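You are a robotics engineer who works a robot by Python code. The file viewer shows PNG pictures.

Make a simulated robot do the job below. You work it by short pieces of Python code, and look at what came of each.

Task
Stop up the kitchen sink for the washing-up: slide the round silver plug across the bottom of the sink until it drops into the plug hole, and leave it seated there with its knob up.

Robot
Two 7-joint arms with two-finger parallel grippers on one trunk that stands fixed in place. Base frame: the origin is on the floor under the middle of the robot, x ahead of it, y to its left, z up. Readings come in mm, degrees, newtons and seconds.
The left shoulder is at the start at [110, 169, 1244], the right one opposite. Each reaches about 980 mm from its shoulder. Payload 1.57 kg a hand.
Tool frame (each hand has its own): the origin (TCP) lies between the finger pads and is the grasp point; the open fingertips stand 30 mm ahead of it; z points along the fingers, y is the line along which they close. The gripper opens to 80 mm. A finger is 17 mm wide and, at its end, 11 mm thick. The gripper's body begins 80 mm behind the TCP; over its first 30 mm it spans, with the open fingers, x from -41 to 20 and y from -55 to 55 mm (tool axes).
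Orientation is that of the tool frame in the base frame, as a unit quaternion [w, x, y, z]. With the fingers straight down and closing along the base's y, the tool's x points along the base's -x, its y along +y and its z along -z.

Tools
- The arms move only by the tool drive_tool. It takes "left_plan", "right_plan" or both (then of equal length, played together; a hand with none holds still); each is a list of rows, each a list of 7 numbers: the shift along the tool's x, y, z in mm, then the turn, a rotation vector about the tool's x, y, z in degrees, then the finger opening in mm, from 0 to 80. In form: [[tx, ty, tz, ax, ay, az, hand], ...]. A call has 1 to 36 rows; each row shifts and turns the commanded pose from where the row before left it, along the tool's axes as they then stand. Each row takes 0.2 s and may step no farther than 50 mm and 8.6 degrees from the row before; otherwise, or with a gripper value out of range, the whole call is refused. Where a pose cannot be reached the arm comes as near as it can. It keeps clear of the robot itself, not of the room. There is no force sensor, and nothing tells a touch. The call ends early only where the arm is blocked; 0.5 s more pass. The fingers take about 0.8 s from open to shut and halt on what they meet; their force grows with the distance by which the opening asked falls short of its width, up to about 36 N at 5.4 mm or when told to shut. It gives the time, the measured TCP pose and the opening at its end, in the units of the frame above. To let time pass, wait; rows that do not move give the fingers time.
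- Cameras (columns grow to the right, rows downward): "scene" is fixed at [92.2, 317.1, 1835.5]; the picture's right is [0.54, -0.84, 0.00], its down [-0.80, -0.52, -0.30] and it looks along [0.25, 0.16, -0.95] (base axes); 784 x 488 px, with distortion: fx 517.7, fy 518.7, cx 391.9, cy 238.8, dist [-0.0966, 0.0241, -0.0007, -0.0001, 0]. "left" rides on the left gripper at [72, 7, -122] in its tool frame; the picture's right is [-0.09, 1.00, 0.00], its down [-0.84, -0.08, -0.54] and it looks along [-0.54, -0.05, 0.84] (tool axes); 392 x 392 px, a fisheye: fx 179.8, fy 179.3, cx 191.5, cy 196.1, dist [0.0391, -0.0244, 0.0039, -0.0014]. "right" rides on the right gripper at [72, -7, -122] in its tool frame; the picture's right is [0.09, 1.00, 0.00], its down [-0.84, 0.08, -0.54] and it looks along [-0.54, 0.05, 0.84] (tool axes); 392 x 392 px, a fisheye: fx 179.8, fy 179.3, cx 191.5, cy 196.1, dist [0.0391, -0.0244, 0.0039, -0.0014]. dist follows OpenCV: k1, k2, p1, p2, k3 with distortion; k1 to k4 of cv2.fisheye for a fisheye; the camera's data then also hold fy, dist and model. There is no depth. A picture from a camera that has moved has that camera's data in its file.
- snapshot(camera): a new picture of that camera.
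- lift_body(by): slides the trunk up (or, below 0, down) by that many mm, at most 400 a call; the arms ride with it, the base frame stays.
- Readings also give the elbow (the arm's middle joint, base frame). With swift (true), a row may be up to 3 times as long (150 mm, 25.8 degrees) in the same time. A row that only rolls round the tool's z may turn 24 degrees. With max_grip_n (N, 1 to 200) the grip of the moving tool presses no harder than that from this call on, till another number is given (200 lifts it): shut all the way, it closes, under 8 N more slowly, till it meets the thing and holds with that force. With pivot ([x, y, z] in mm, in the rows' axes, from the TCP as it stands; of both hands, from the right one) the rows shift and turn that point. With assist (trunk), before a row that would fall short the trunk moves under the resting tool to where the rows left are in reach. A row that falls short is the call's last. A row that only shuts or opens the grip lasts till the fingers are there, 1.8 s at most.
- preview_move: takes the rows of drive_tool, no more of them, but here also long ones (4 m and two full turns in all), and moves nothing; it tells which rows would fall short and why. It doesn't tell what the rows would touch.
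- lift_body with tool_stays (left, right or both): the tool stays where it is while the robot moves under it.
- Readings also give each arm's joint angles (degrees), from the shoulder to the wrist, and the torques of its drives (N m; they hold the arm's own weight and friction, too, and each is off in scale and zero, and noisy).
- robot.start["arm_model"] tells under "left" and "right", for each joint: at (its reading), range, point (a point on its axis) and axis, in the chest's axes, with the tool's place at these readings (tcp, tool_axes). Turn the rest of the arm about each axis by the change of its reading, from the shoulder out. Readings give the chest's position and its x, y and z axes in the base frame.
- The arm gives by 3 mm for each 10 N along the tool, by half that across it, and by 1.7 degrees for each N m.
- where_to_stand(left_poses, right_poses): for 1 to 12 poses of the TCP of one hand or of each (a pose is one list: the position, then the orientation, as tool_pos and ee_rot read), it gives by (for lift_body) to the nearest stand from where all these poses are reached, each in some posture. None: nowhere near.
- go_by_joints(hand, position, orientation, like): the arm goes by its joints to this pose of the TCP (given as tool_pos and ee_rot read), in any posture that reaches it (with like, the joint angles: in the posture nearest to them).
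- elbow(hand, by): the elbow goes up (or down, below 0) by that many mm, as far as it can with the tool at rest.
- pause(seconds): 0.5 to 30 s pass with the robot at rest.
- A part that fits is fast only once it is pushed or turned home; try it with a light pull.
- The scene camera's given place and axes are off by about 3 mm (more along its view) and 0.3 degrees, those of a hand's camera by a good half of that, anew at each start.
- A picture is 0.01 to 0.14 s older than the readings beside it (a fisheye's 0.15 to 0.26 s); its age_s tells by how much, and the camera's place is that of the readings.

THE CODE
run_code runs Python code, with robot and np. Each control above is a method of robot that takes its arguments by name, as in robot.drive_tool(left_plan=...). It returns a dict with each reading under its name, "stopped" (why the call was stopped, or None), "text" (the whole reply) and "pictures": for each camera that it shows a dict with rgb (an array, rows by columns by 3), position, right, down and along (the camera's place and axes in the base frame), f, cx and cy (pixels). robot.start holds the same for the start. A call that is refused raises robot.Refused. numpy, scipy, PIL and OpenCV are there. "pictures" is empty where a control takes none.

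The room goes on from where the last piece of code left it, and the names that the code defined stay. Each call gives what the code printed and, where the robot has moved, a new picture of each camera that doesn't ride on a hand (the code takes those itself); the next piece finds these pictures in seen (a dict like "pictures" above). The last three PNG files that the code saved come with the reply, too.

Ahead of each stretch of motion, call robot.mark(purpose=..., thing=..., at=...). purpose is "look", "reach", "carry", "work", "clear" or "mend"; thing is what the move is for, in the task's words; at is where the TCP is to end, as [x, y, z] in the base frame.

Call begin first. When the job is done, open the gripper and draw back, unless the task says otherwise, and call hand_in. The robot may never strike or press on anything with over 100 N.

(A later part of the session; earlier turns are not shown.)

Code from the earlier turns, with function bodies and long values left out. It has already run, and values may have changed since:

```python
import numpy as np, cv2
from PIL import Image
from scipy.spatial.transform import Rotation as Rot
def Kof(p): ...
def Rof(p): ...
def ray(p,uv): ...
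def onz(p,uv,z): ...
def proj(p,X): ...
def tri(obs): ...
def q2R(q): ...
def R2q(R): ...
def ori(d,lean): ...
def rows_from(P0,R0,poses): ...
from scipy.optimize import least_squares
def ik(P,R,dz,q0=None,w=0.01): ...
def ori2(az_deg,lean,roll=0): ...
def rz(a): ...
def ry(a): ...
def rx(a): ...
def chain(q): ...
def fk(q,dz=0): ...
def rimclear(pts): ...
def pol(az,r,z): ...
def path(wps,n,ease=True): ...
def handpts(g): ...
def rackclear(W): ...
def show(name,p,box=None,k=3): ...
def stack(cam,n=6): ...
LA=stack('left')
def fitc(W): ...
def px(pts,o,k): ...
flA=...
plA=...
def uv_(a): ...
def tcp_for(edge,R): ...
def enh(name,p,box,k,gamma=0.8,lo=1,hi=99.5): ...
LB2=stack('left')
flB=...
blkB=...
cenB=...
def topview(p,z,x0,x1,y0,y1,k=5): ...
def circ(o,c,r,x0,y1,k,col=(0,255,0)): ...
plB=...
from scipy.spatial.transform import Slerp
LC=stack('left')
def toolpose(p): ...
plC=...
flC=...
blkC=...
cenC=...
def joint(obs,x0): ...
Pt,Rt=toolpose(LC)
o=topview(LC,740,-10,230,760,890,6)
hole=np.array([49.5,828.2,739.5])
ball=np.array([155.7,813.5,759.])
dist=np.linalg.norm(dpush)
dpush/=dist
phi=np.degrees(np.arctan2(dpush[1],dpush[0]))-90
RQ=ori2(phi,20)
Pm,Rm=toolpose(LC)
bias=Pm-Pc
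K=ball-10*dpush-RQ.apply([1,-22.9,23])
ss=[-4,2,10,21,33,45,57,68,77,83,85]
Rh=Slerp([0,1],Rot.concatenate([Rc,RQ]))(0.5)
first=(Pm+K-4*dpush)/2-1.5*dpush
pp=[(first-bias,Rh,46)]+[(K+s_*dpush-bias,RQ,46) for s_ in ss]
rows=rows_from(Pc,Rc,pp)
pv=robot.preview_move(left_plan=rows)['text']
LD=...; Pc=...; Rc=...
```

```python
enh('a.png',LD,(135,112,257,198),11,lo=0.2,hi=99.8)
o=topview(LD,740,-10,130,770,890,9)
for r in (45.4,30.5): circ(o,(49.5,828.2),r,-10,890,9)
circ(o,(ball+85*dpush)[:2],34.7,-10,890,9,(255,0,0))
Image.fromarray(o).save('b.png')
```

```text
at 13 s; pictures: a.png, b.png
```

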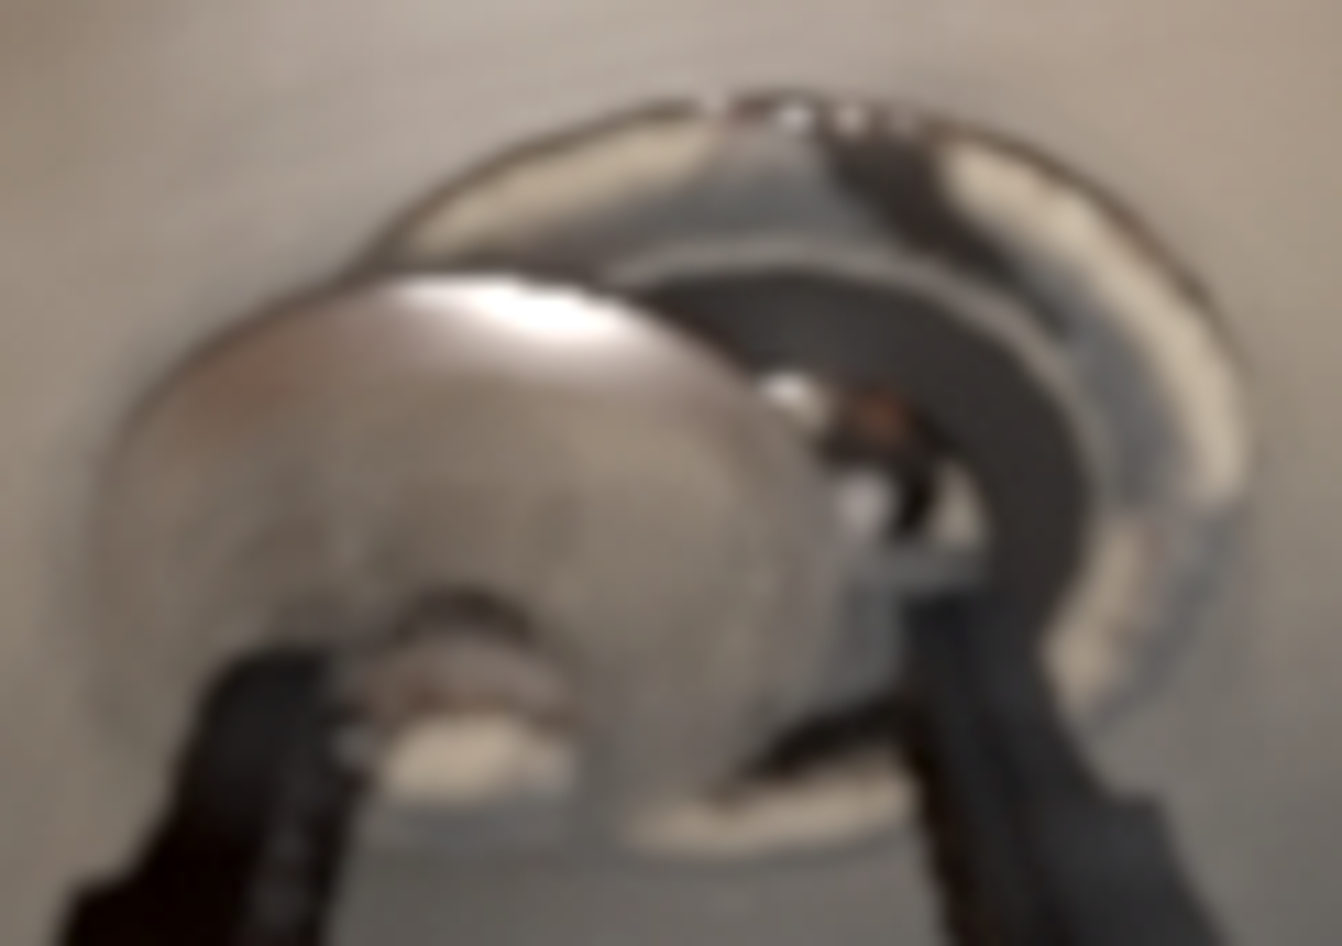

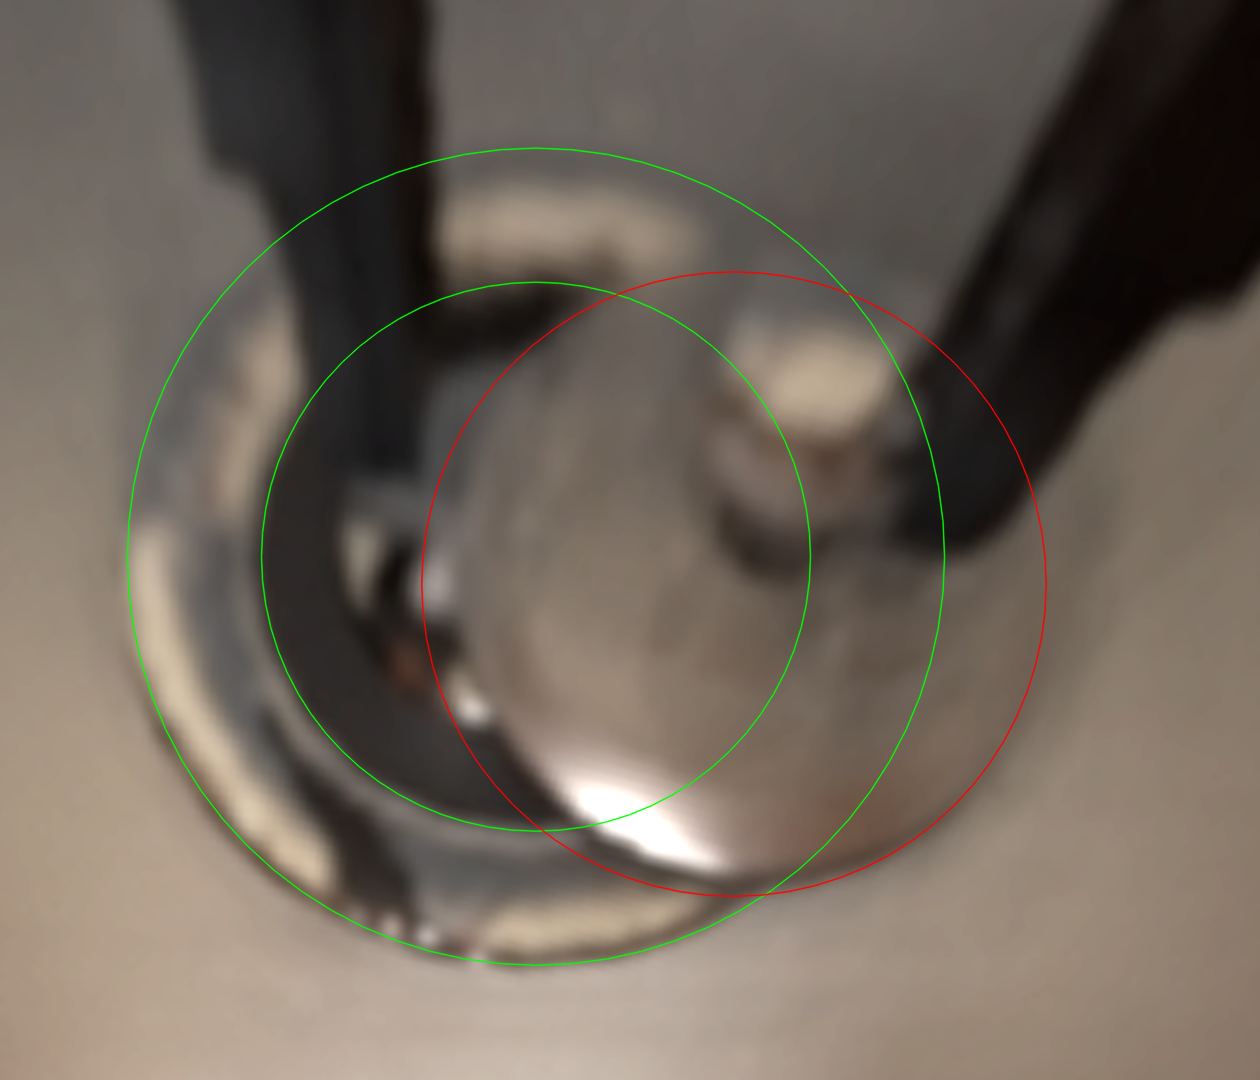

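```python
dv=np.array([-25,2.2,-1.0])
pp=[(Pc+dv*f,Rc,46) for f in (0.16,0.42,0.68,0.86,0.96,1.0)]
robot.mark(purpose='work',thing='round silver plug',at=[float(x) for x in toolpose(LD)[0]+dv])
rE=robot.drive_tool(left_plan=rows_from(Pc,Rc,pp));print(rE['text'])
Pc=pp[-1][0]
LE=stack('left');LE=stack('left');print(toolpose(LE)[0])
enh('a.png',LE,(120,112,242,198),11,lo=0.2,hi=99.8)
o=topview(LE,740,-20,120,770,890,9)
for r in (45.4,34.7): circ(o,(49.5,828.2),r,-20,890,9)
Image.fromarray(o).save('b.png')
```

```text
time_s: 14.6
left_tool_pos: [34.9, 820.8, 779.9]
left_ee_rot: [0.129, -0.646, 0.744, 0.113]
left_opening: 46.2
left_joint angles: [63.7, 24.7, 24.4, 4.8, 21.1, -26.9, -27.6]
left_joint torques: [1.09, 12.9, 2.7, 3.7, 0.28, 0.14, -0.05]
left_elbow: [81.2, 547.2, 1024.7]
right_tool_pos: [651.2, 84.4, 1008.3]
right_ee_rot: [-0.001, 0.001, 1.0, -0.001]
right_opening: 80.1
right_joint angles: [-39.2, 37.6, 9.0, 1.1, -7.6, -38.6, 19.3]
right_joint torques: [-0.56, 15.05, -2.08, 5.72, 0.1, 0.11, -0.09]
right_elbow: [467.3, 17.2, 1234.8]
left joints allow a turn about the tool's z of: [150.0, -200.0]
trunk travel left (down, up): [-558.0, 332.0]
chest position: [3.3, 2.7, 1158.8]
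chest axes: [[1.0, 0.0, -0.002], [0.0, 1.0, -0.0022], [0.002, 0.0022, 1.0]]
[ 33.85 820.91 780.23]
at 15 s; pictures: scene, a.png, b.png
```

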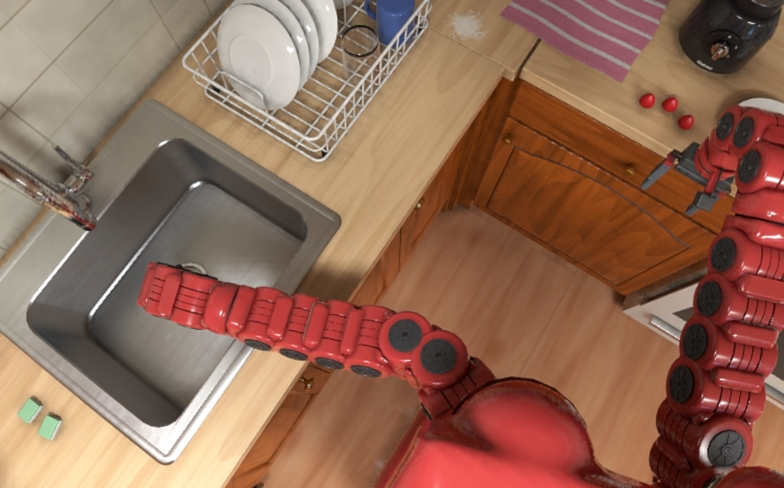

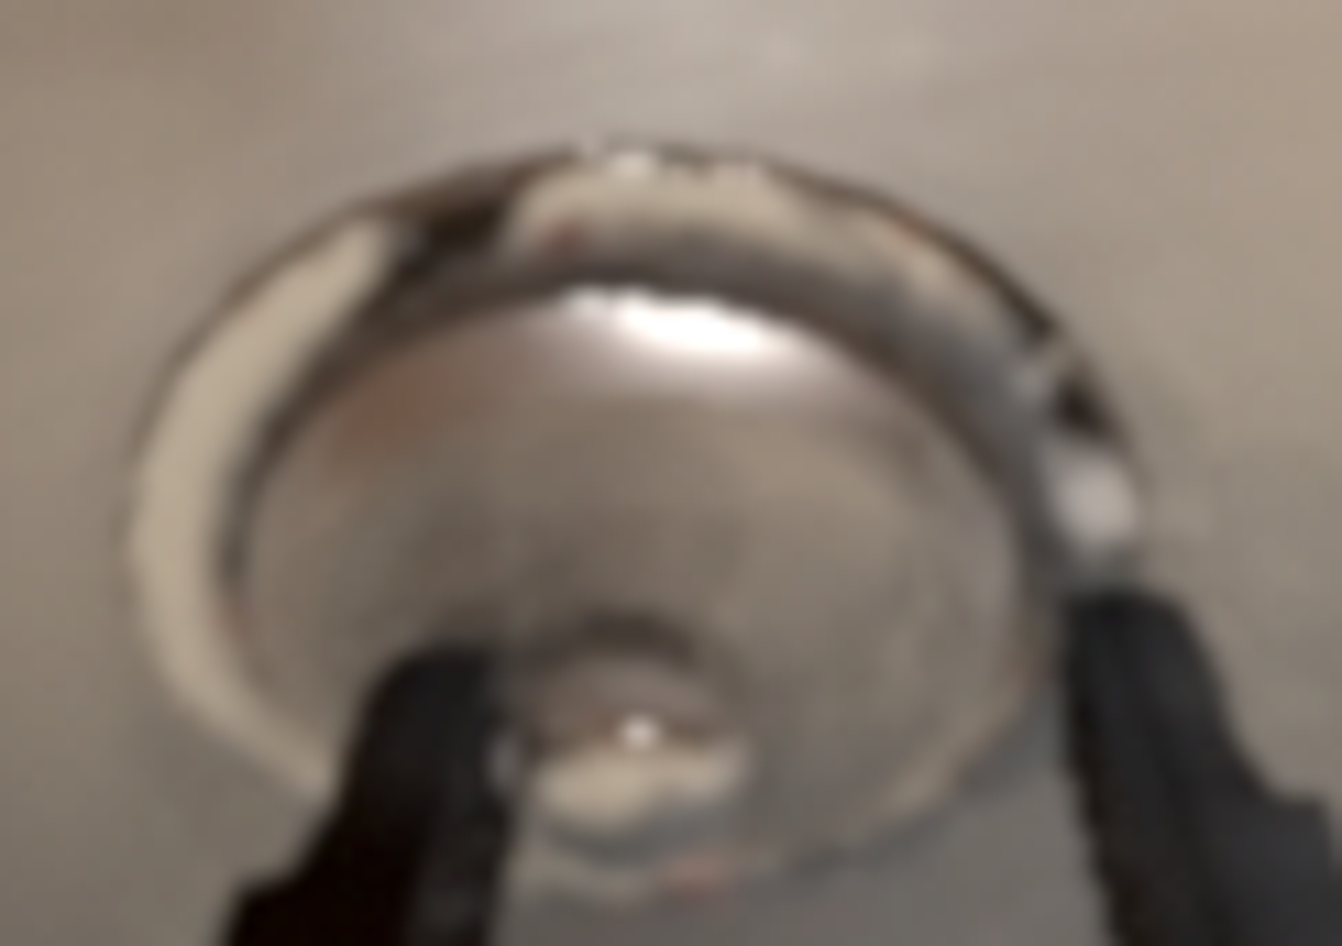

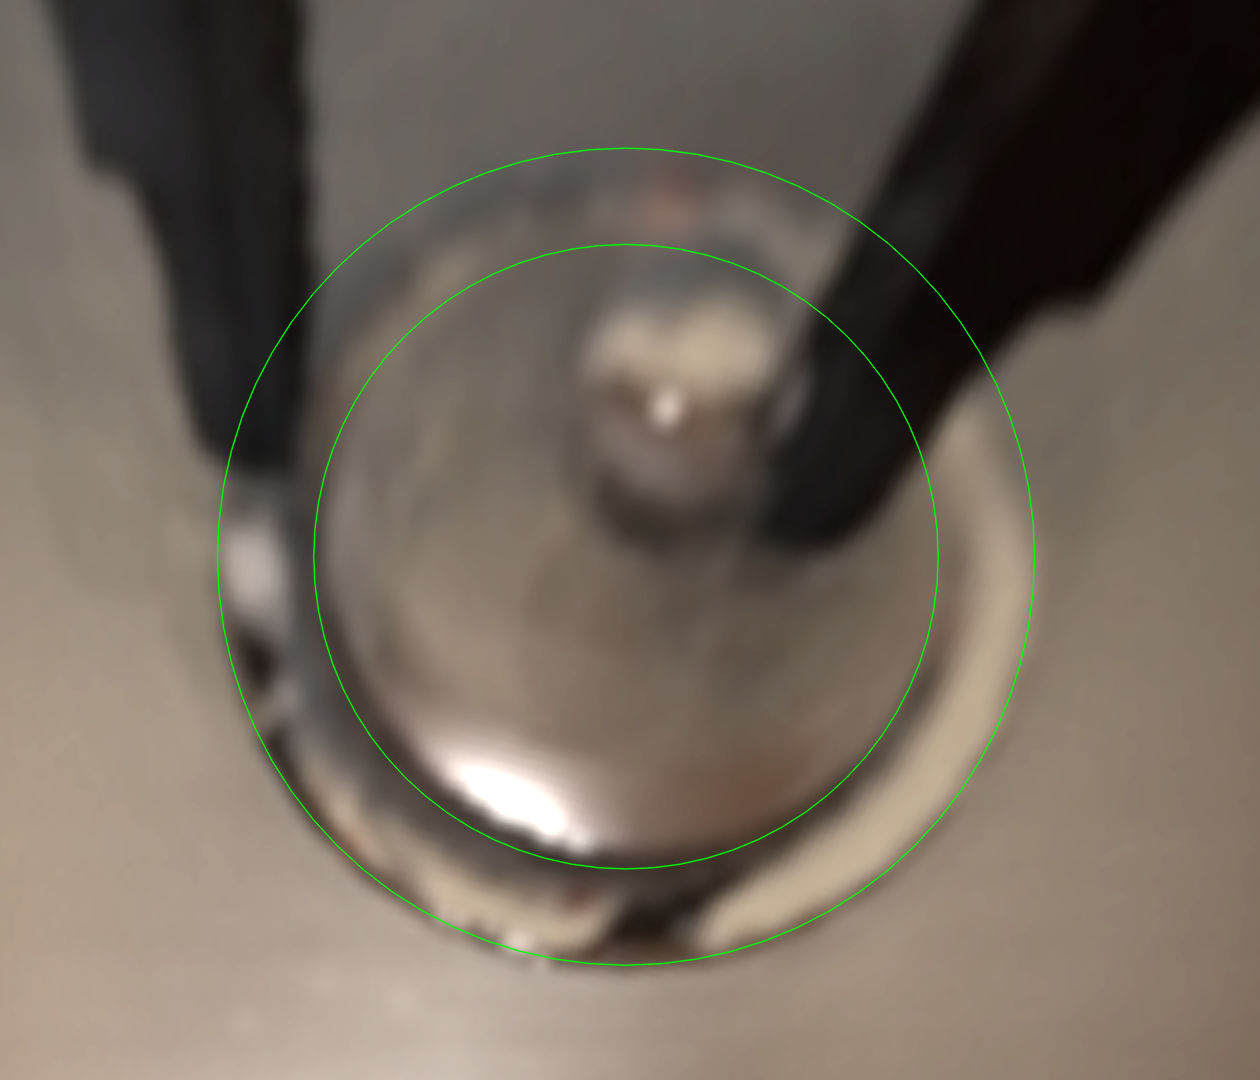

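```python
from scipy.ndimage import gaussian_filter, map_coordinates
def topgray(p,z,x0,x1,y0,y1,k=2):
    xs=np.arange(x0,x1,1/k);ys=np.arange(y1,y0,-1/k);X,Y=np.meshgrid(xs,ys)
    uv=proj(p,np.c_[X.ravel(),Y.ravel(),np.full(X.size,z)])
    g=np.log(p['rgb'].astype(float).mean(2)+5)
    return map_coordinates(g,[uv[:,1],uv[:,0]],order=3).reshape(X.shape)
def hp(a): return gaussian_filter(a,(1.5,4))-gaussian_filter(a,(6,6))
LE=stack('left',24)
def sweep(pa,pb,box):
    zs=np.arange(728,756,1.);c=[]
    for z in zs:
        a=hp(topgray(pa,z,*box))[10:-10,10:-10];b=hp(topgray(pb,z,*box))[10:-10,10:-10]
        c.append(np.corrcoef(a.ravel(),b.ravel())[0,1])
    i=int(np.argmax(c));return zs[i],round(c[i],2),round(np.median(c),2)
for name,pa,pb in (('C-E',LC,LE),('C-D',LC,LD),('A-C',LA,LC),('A-E',LA,LE)):
    print(name,[sweep(pa,pb,b) for b in ((60,130,720,780),(110,190,715,770),(20,90,715,775))])
for name,pa,pb in (('B-C',LB2,LC),('B-E',LB2,LE),('A-B',LA,LB2)):
    print(name,[sweep(pa,pb,b) for b in ((-60,0,850,930),(-10,50,885,940),(195,250,780,860),(100,135,760,790))])
ims=[]
for p in (LB2,LC,LE):
    a=topgray(p,740,-50,150,740,930,3);a=gaussian_filter(a,1.5)-gaussian_filter(a,15)
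    ims.append(np.clip(128+a*1500,0,255).astype(np.uint8))
Image.fromarray(np.hstack(ims)).save('a.png')
```

```text
C-E [(np.float64(740.0), np.float64(0.47), np.float64(0.36)), (np.float64(740.0), np.float64(0.61), np.float64(0.52)), (np.float64(741.0), np.float64(0.43), np.float64(0.32))]
C-D [(np.float64(738.0), np.float64(0.5), np.float64(0.38)), (np.float64(737.0), np.float64(0.72), np.float64(0.67)), (np.float64(738.0), np.float64(0.61), np.float64(0.5))]
A-C [(np.float64(751.0), np.float64(0.03), np.float64(0.02)), (np.float64(739.0), np.float64(0.05), np.float64(0.04)), (np.float64(753.0), np.float64(0.01), np.float64(0.0))]
A-E [(np.float64(742.0), np.float64(0.06), np.float64(-0.02)), (np.float64(739.0), np.float64(0.1), np.float64(0.07)), (np.float64(751.0), np.float64(0.08), np.float64(0.01))]
B-C [(np.float64(728.0), np.float64(0.06), np.float64(-0.02)), (np.float64(728.0), np.float64(0.17), np.float64(-0.13)), (np.float64(728.0), np.float64(0.18), np.float64(0.01)), (np.float64(753.0), np.float64(0.69), np.float64(0.54))]
B-E [(np.float64(755.0), np.float64(0.0), np.float64(-0.01)), (np.float64(728.0), np.float64(-0.0), np.float64(-0.04)), (np.float64(740.0), np.float64(0.31), np.float64(0.1)), (np.float64(740.0), np.float64(0.38), np.float64(0.07))]
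A-B [(np.float64(728.0), np.float64(-0.01), np.float64(-0.02)), (np.float64(740.0), np.float64(0.49), np.float64(0.19)), (np.float64(742.0), np.float64(0.43), np.float64(0.25)), (np.float64(738.0), np.float64(0.51), np.float64(0.28))]
at 15 s; pictures: a.png
```

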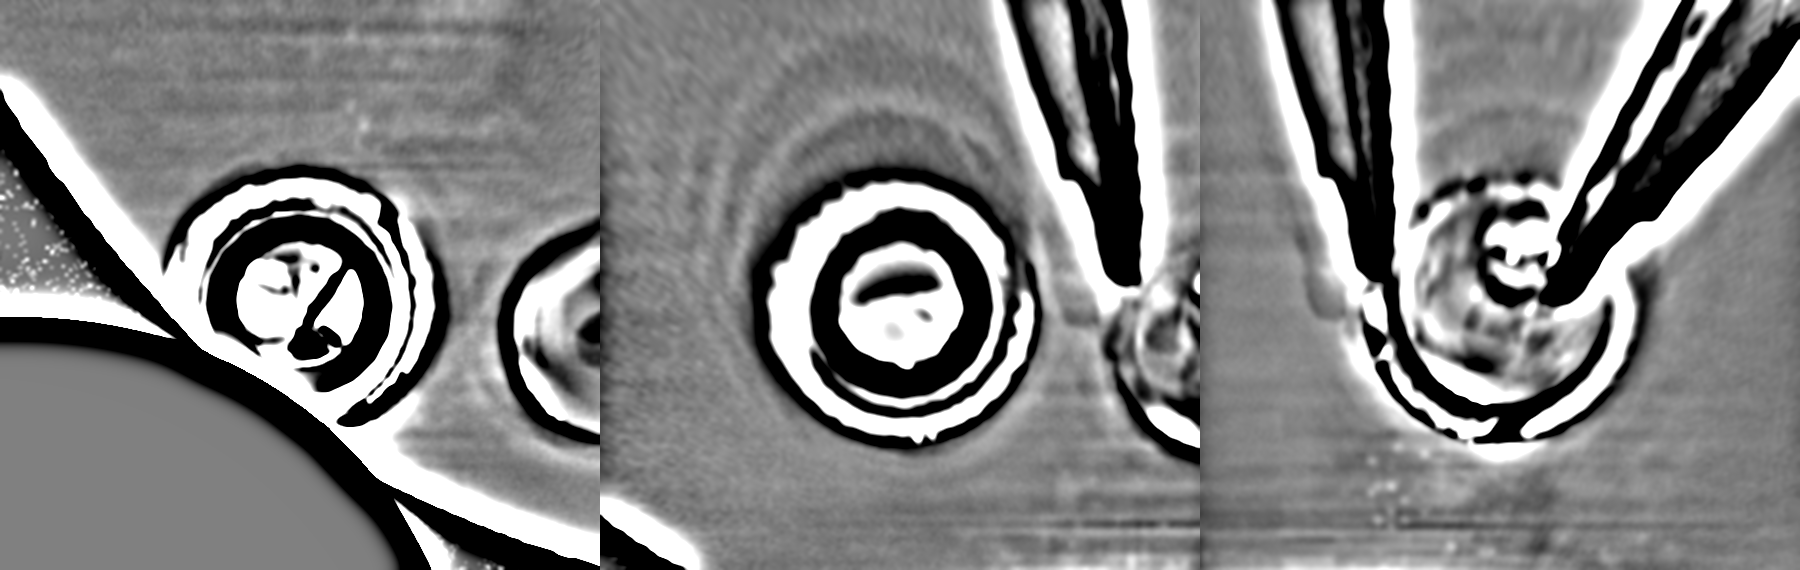

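```python
rp=robot.pause(seconds=0.5);print(rp['left_tool_pos'],rp['left_ee_rot'])
LF=stack('left',24);print(toolpose(LF)[0])
print(np.abs(LF['rgb'].astype(float)-LE['rgb'])[112:198,120:242].mean())
def polar(p,c,z,r0=20,r1=50,k=10):
    th=np.radians(np.arange(0,360,0.5));rs=np.arange(r0,r1,1/k);T,Rr=np.meshgrid(th,rs)
    uv=proj(p,np.c_[(c[0]+Rr*np.cos(T)).ravel(),(c[1]+Rr*np.sin(T)).ravel(),np.full(T.size,z)]).astype(np.float32)
    o=cv2.remap(p['rgb'],uv[:,0].reshape(T.shape),uv[:,1].reshape(T.shape),cv2.INTER_CUBIC)
    o=np.clip((o.astype(float)-30)*1.7,0,255).astype(np.uint8);o=np.repeat(o,2,1)
    for r in (27.5,34.5,45.4): o[int((r-r0)*k),::8]=(0,255,0)
    return o
Image.fromarray(np.vstack([polar(LC,(155.9,814.4),740),polar(LD,(74.6,827.1),740),polar(LF,(50.2,829.8),740),polar(LF,(49.5,828.2),740)])).save('a.png')
enh('b.png',LF,(120,112,242,198),11,lo=0.2,hi=99.8)
```

```text
[34.7, 820.4, 778.3] [0.129, -0.646, 0.744, 0.113]
[ 31.85 820.91 781.19]
3.3037552420892107
at 15 s; pictures: scene, a.png, b.png
```

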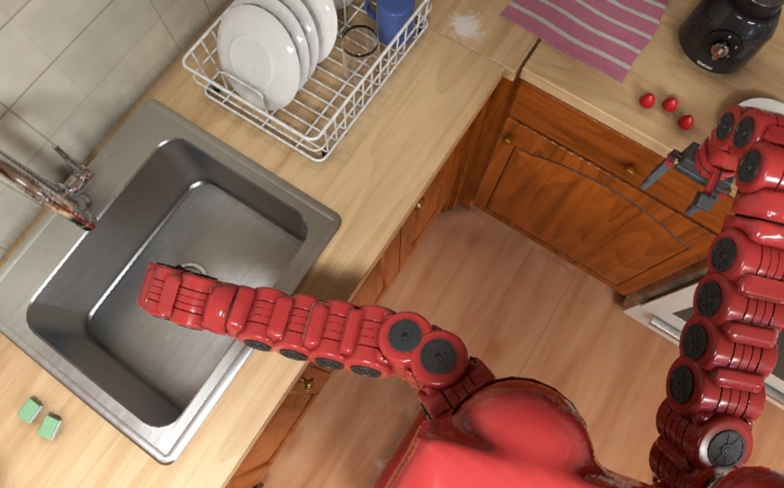

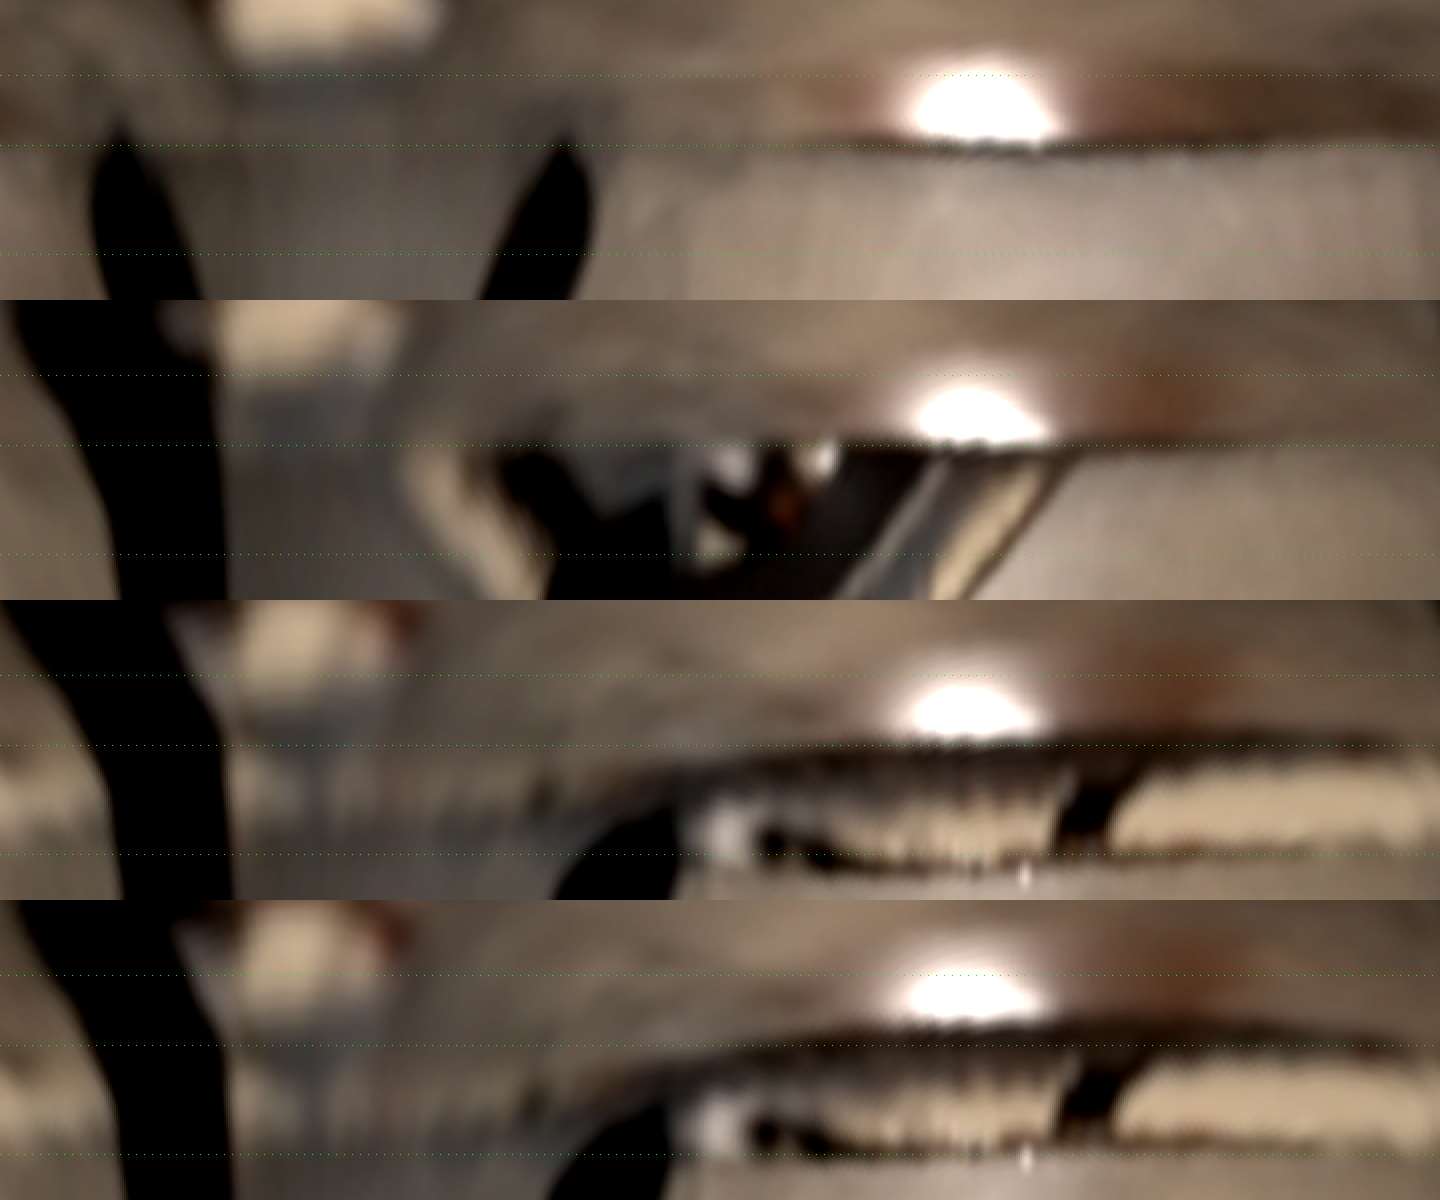

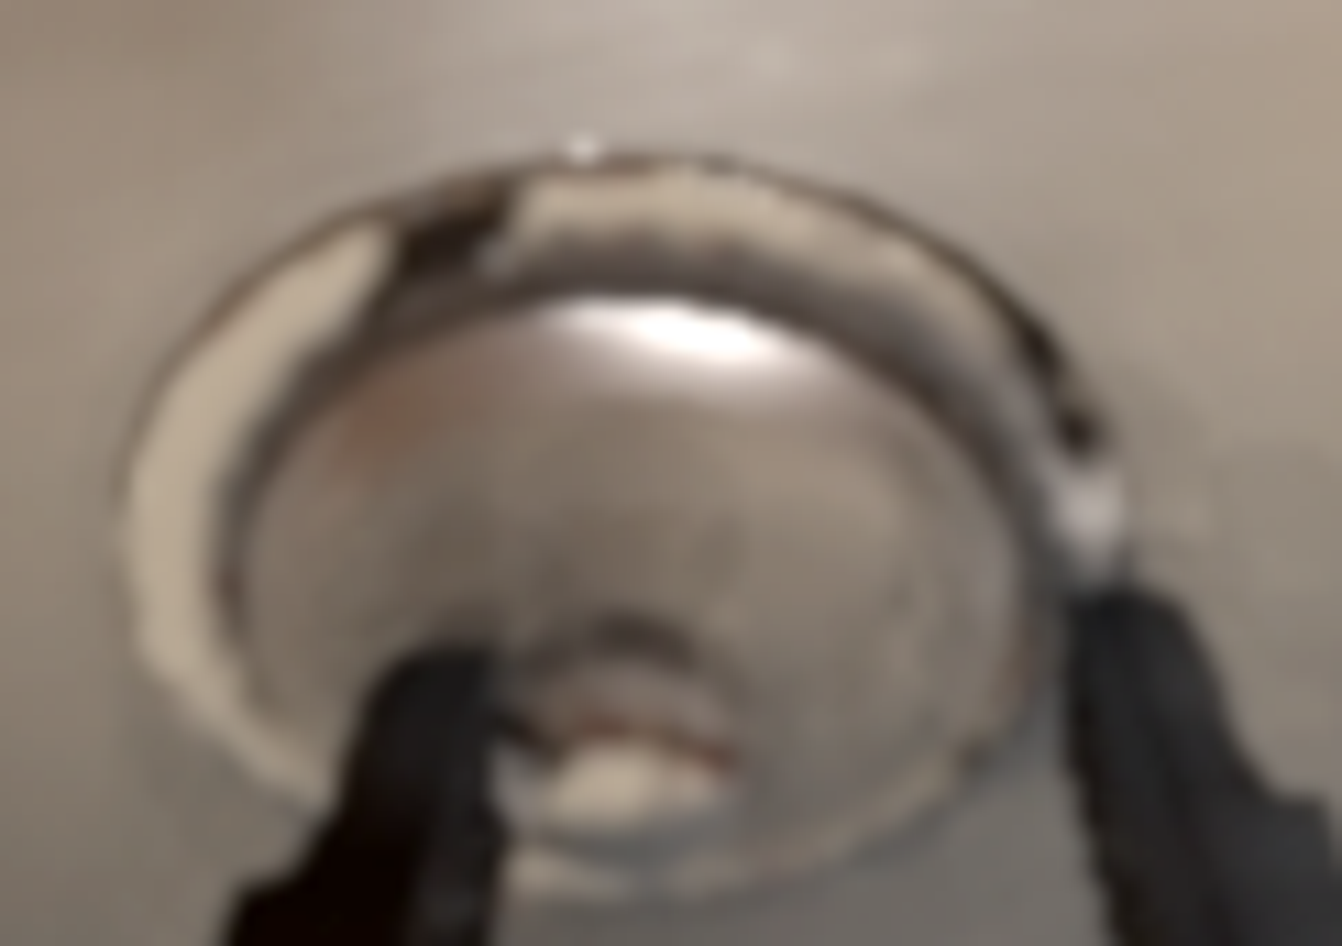

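```python
back=-dpush
pp=[(Pc+back*2.5,Rc,46),(Pc+back*7+[0,0,2],Rc,46),(Pc+back*11+[0,0,7],Rc,46),(Pc+back*13+[0,0,14],Rc,46),(Pc+back*13.5+[0,0,18],Rc,46)]
robot.mark(purpose='clear',thing='round silver plug',at=[float(x) for x in pp[-1][0]+bias])
rG=robot.drive_tool(left_plan=rows_from(Pc,Rc,pp));print(rG['left_tool_pos'],rG['stopped'])
Pc=pp[-1][0]
LG=stack('left',12);LG=stack('left',24);print(toolpose(LG)[0])
enh('a.png',LG,(135,100,257,186),11,lo=0.2,hi=99.8)
o=topview(LG,740,-20,120,770,890,9)
for r in (45.4,34.5): circ(o,(49.5,828.2),r,-20,890,9)
Image.fromarray(o).save('b.png')
```

```text
[45.9, 817.8, 797.1] None
[ 44.55 819.35 797.92]
at 17 s; pictures: scene, a.png, b.png
```

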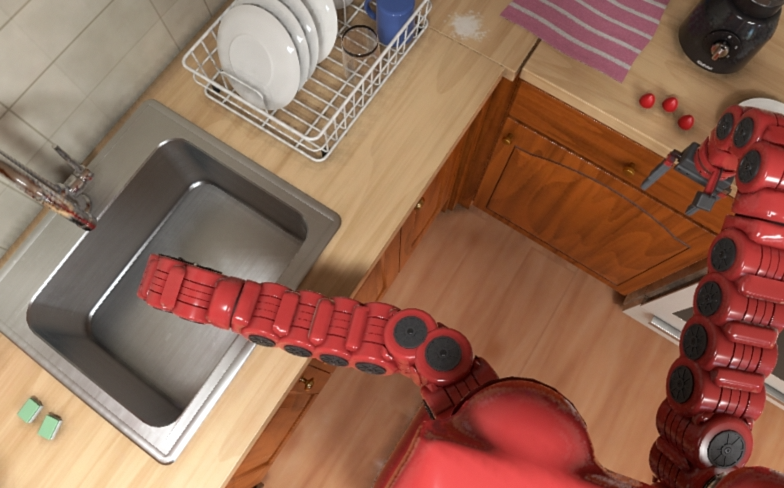

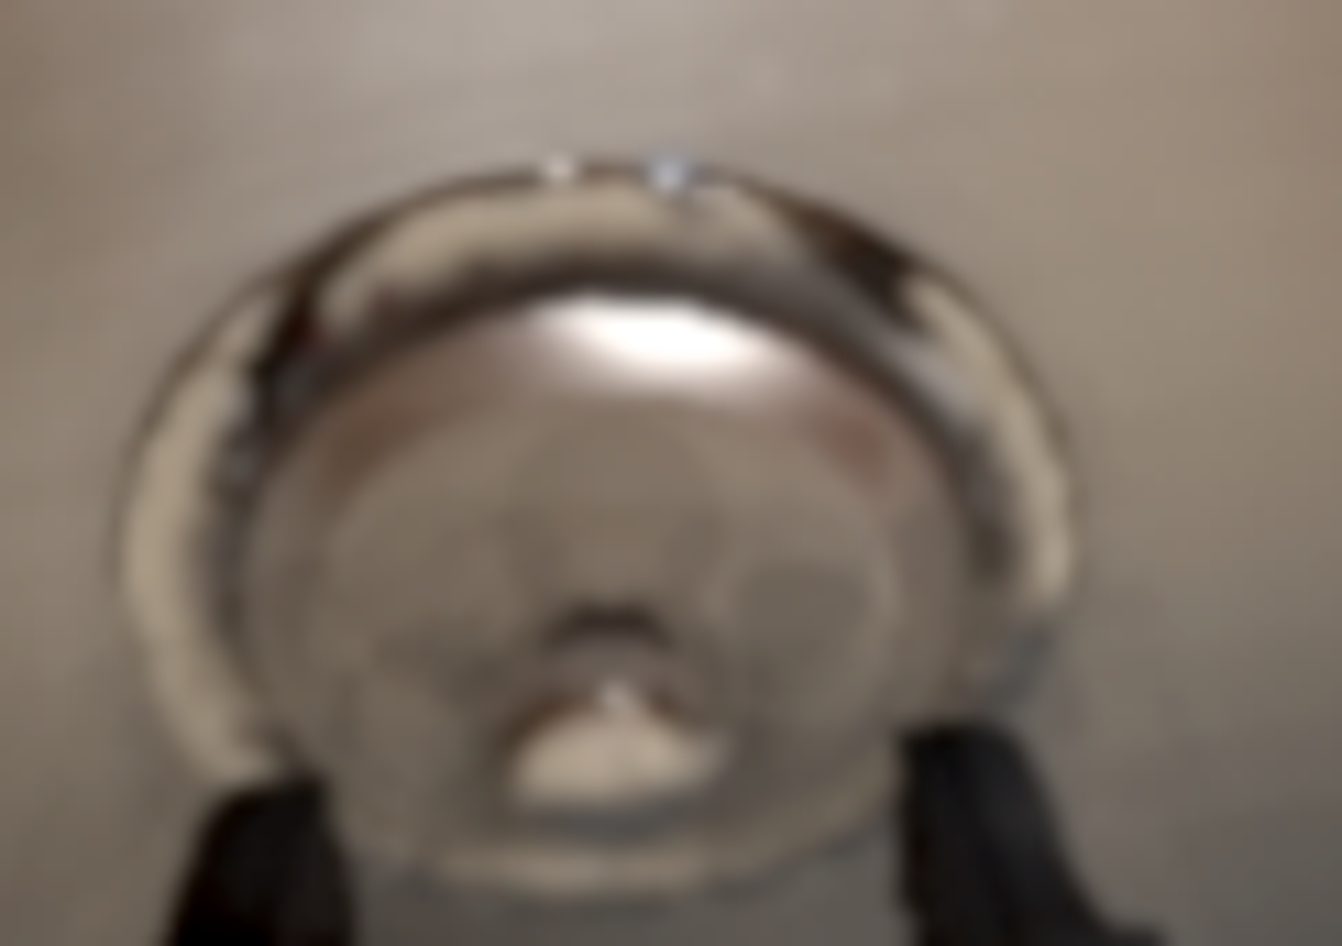

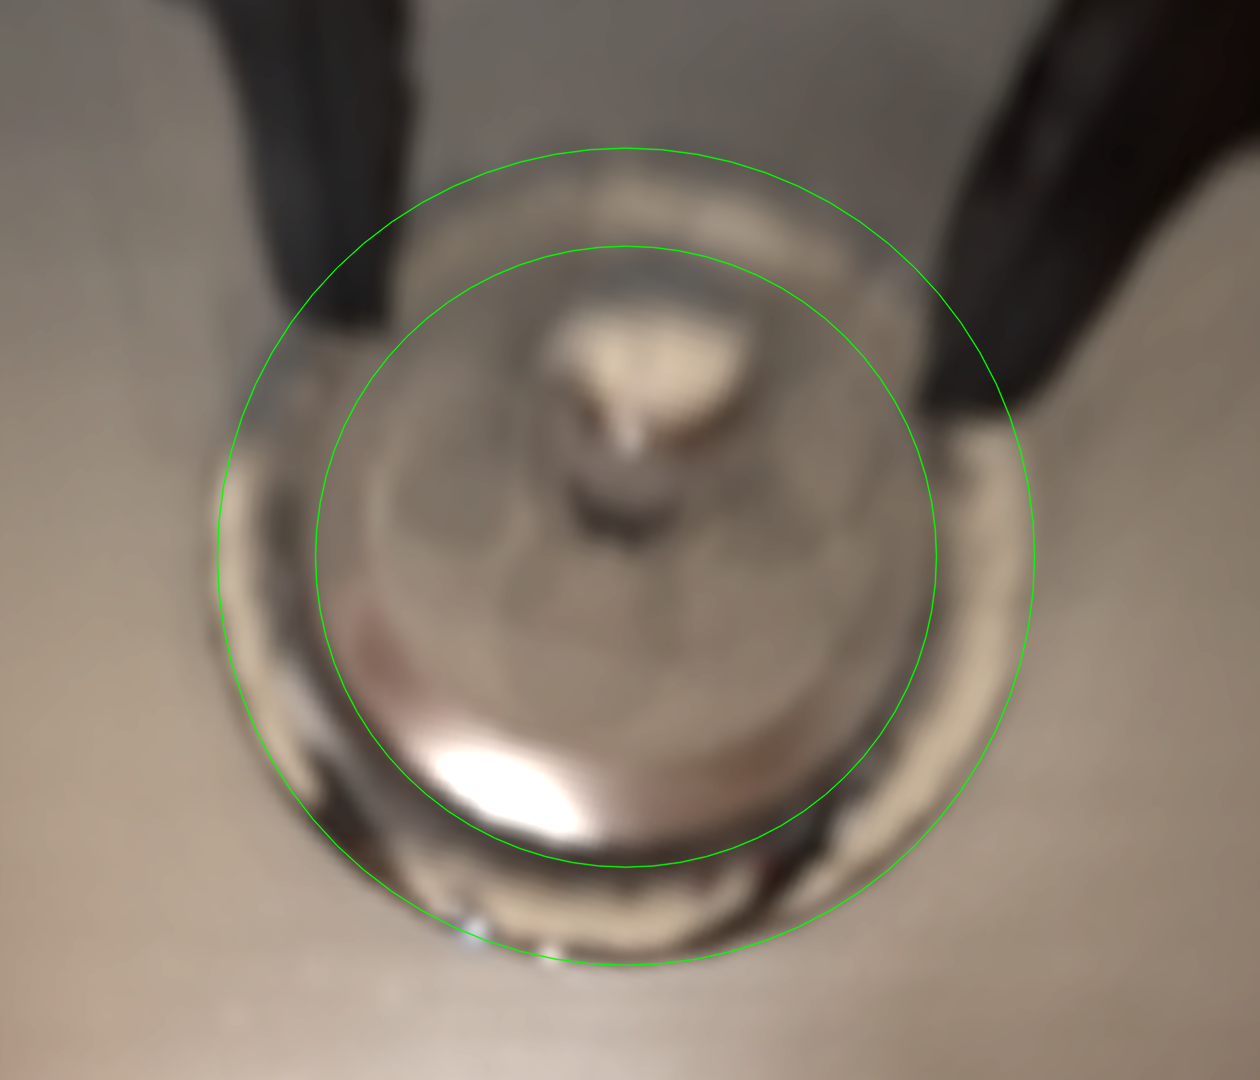

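```python
tgt=np.array([150,808,835.])
pp=path([(Pc,Rc,46),(Pc+[22,-2,13],Rc,48),(tgt,Rc,54)],6)
rows=rows_from(Pc,Rc,pp)
for P,R,g in pp: print(P,np.linalg.norm(R.apply(handpts(g))+P+bias-[49,828,761],axis=1).min().round(1))
pv=robot.preview_move(left_plan=rows)['text'];print(pv)
if 'every row' in pv:
    robot.mark(purpose='clear',thing='round silver plug',at=[190,790,960])
    rH=robot.drive_tool(left_plan=rows);print(rH['left_tool_pos'],rH['left_elbow'],rH['stopped'])
    Pc=pp[-1][0]
    LH=stack('left',12);LH=stack('left',24);SH=stack('scene',24);print(toolpose(LH)[0])
    o=topview(LH,740,-20,120,770,890,9)
    for r in (45.4,34.5): circ(o,(49.5,828.2),r,-20,890,9)
    Image.fromarray(o).save('a.png')
    o=topview(SH,740,-14,126,767,887,9)
    for r in (45.4,34.5): circ(o,(55.9,825.2),r,-14,887,9)
    Image.fromarray(o).save('b.png')
```

```text
[ 56.21 818.27 800.43] 20.7
[ 73.7  816.63 810.2 ] 21.3
[ 96.69 814.21 819.88] 32.8
[120.63 811.49 827.42] 51.5
[140.17 809.17 832.56] 68.8
[150. 808. 835.] 77.9
every row is in reach
[150.2, 806.7, 838.6] [149.8, 526.3, 1037.8] None
[147.98 806.86 837.49]
at 19 s; pictures: scene, a.png, b.png
```

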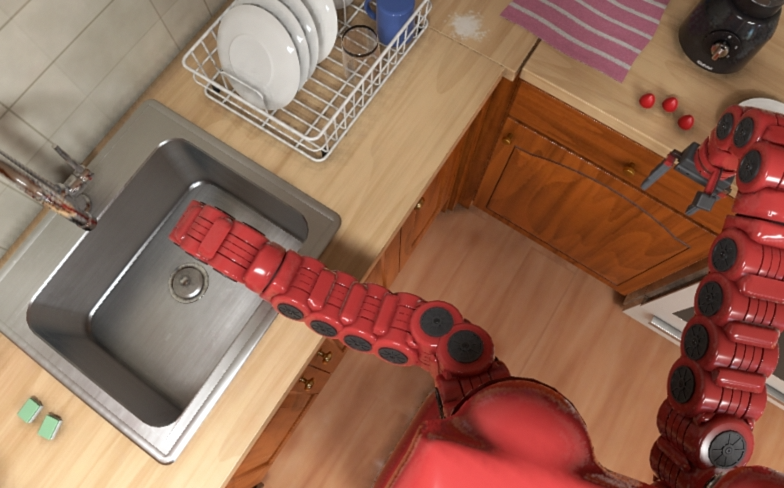

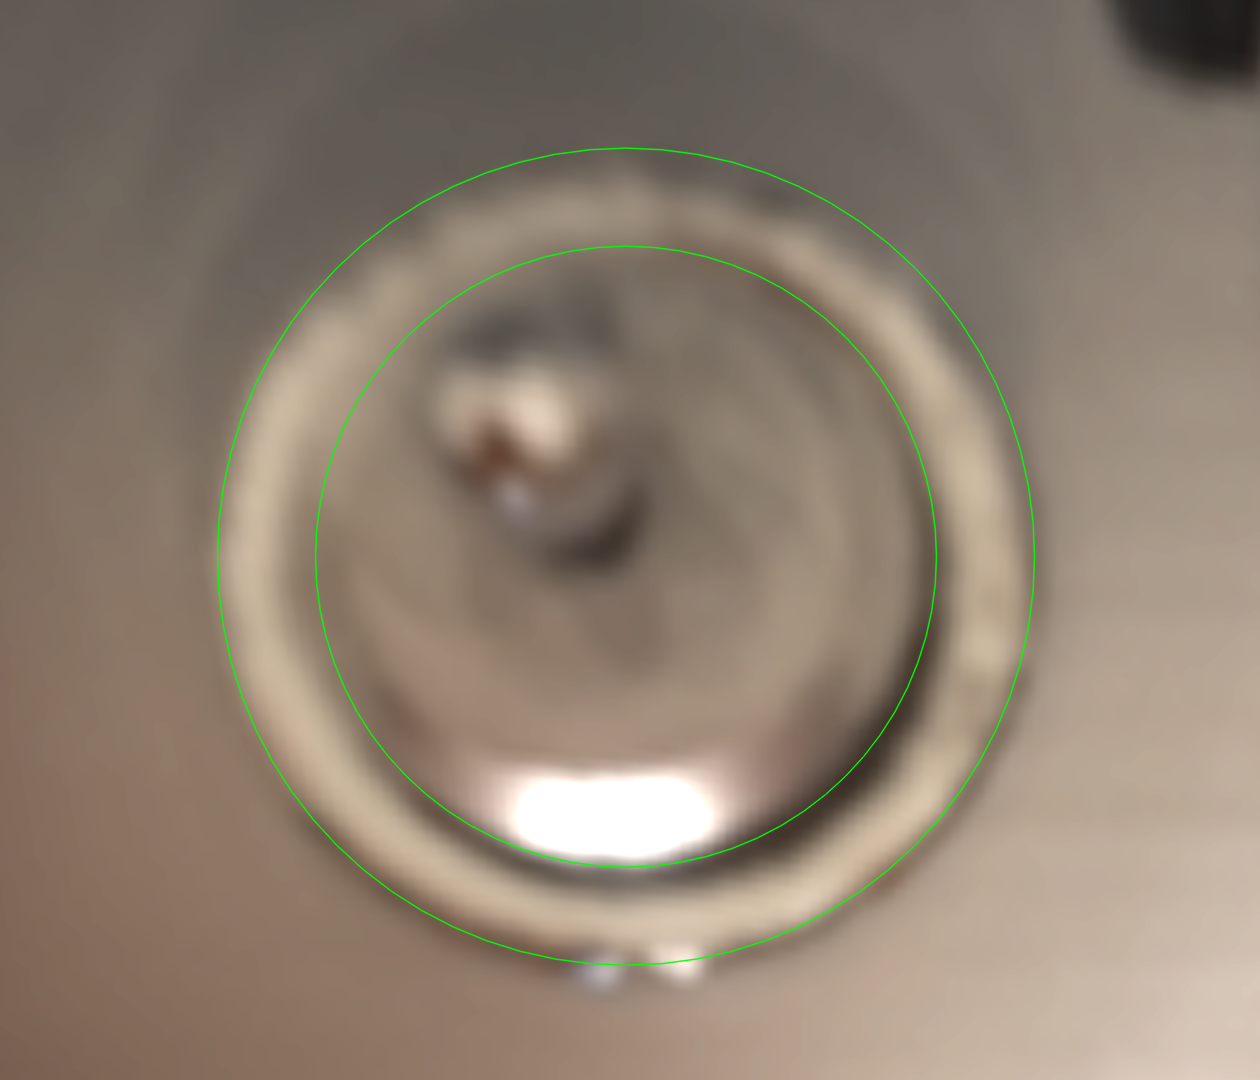

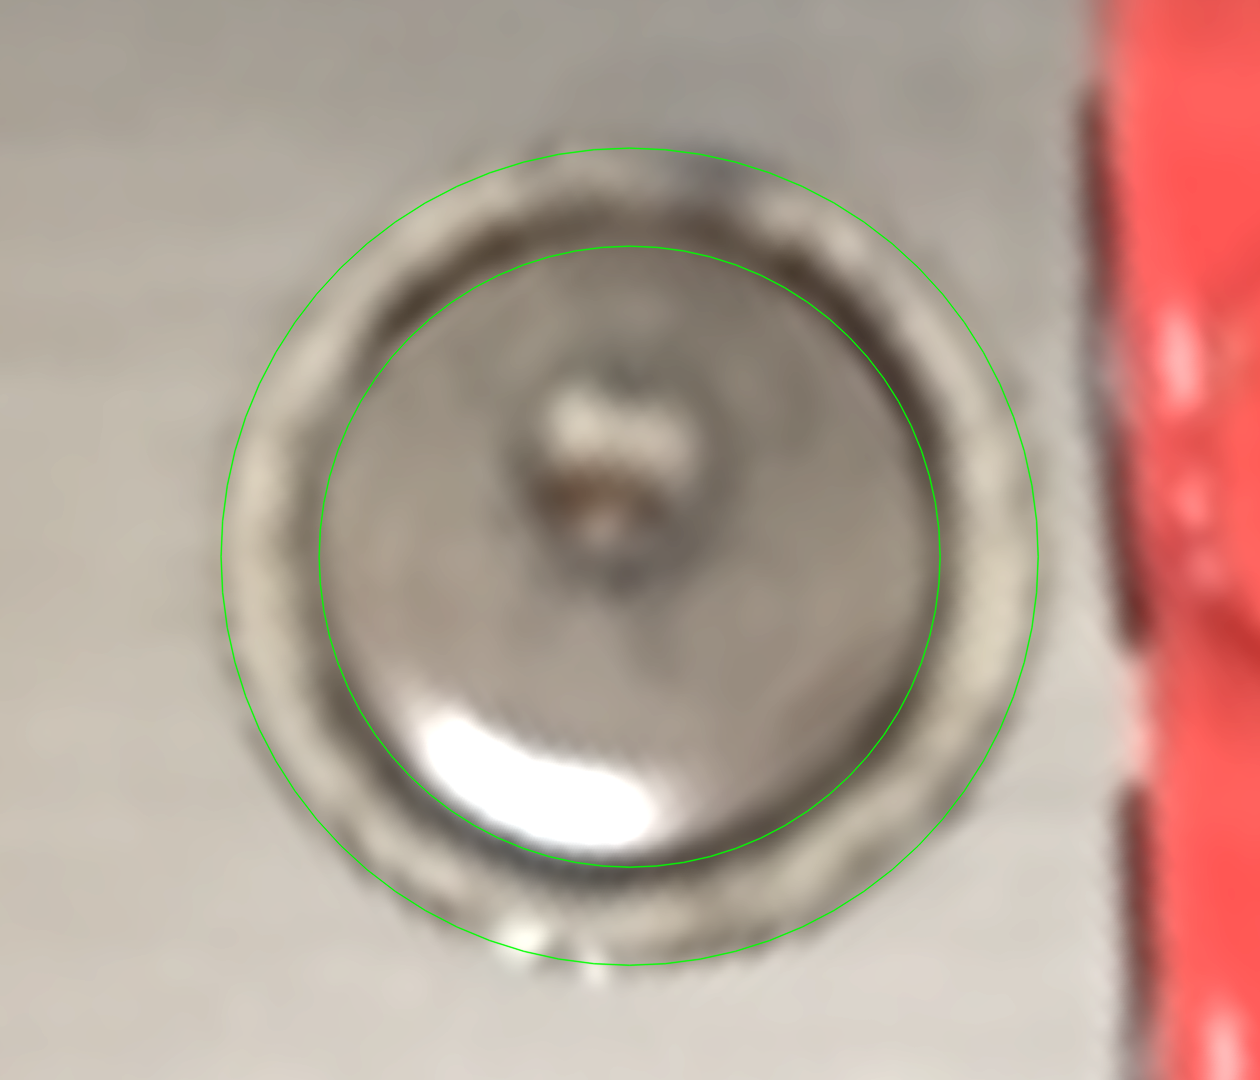

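```python
from scipy.ndimage import gaussian_filter1d
def prof(p,c,ang,r0,r1,z=740):
    rs=np.arange(r0,r1,0.05);out=[]
    g=p['rgb'].astype(float).mean(2)
    for da in np.linspace(-4,4,9):
        a=np.radians(ang+da);uv=proj(p,np.c_[c[0]+rs*np.cos(a),c[1]+rs*np.sin(a),np.full(len(rs),z)])
        out.append(map_coordinates(g,[uv[:,1],uv[:,0]],order=3))
    return rs,np.mean(out,0)
views=dict(LC=(LC,(155.9,814.4)),LD=(LD,(74.6,827.1)),LE=(LE,(50.2,829.8)),LG=(LG,(48.7,830.3)),LH=(LH,(47.0,829))) 
import matplotlib
matplotlib.use('Agg');import matplotlib.pyplot as plt
fig,ax=plt.subplots(2,4,figsize=(20,11))
for a_,ang in zip(ax.ravel(),(165,185,205,275,300,325,350,10)):
    for n,(p,c) in views.items():
        rs,v=prof(p,c,ang,22,50);a_.plot(rs,v,label=n)
    a_.set_title(str(ang));a_.grid();a_.legend()
plt.tight_layout();plt.savefig('a.png',dpi=80)
```

```text
Traceback (most recent call last):
  File "code34", line 11, in <module>
    import matplotlib
ModuleNotFoundError: No module named 'matplotlib'
at 19 s; pictures: none, as the robot has not moved
```

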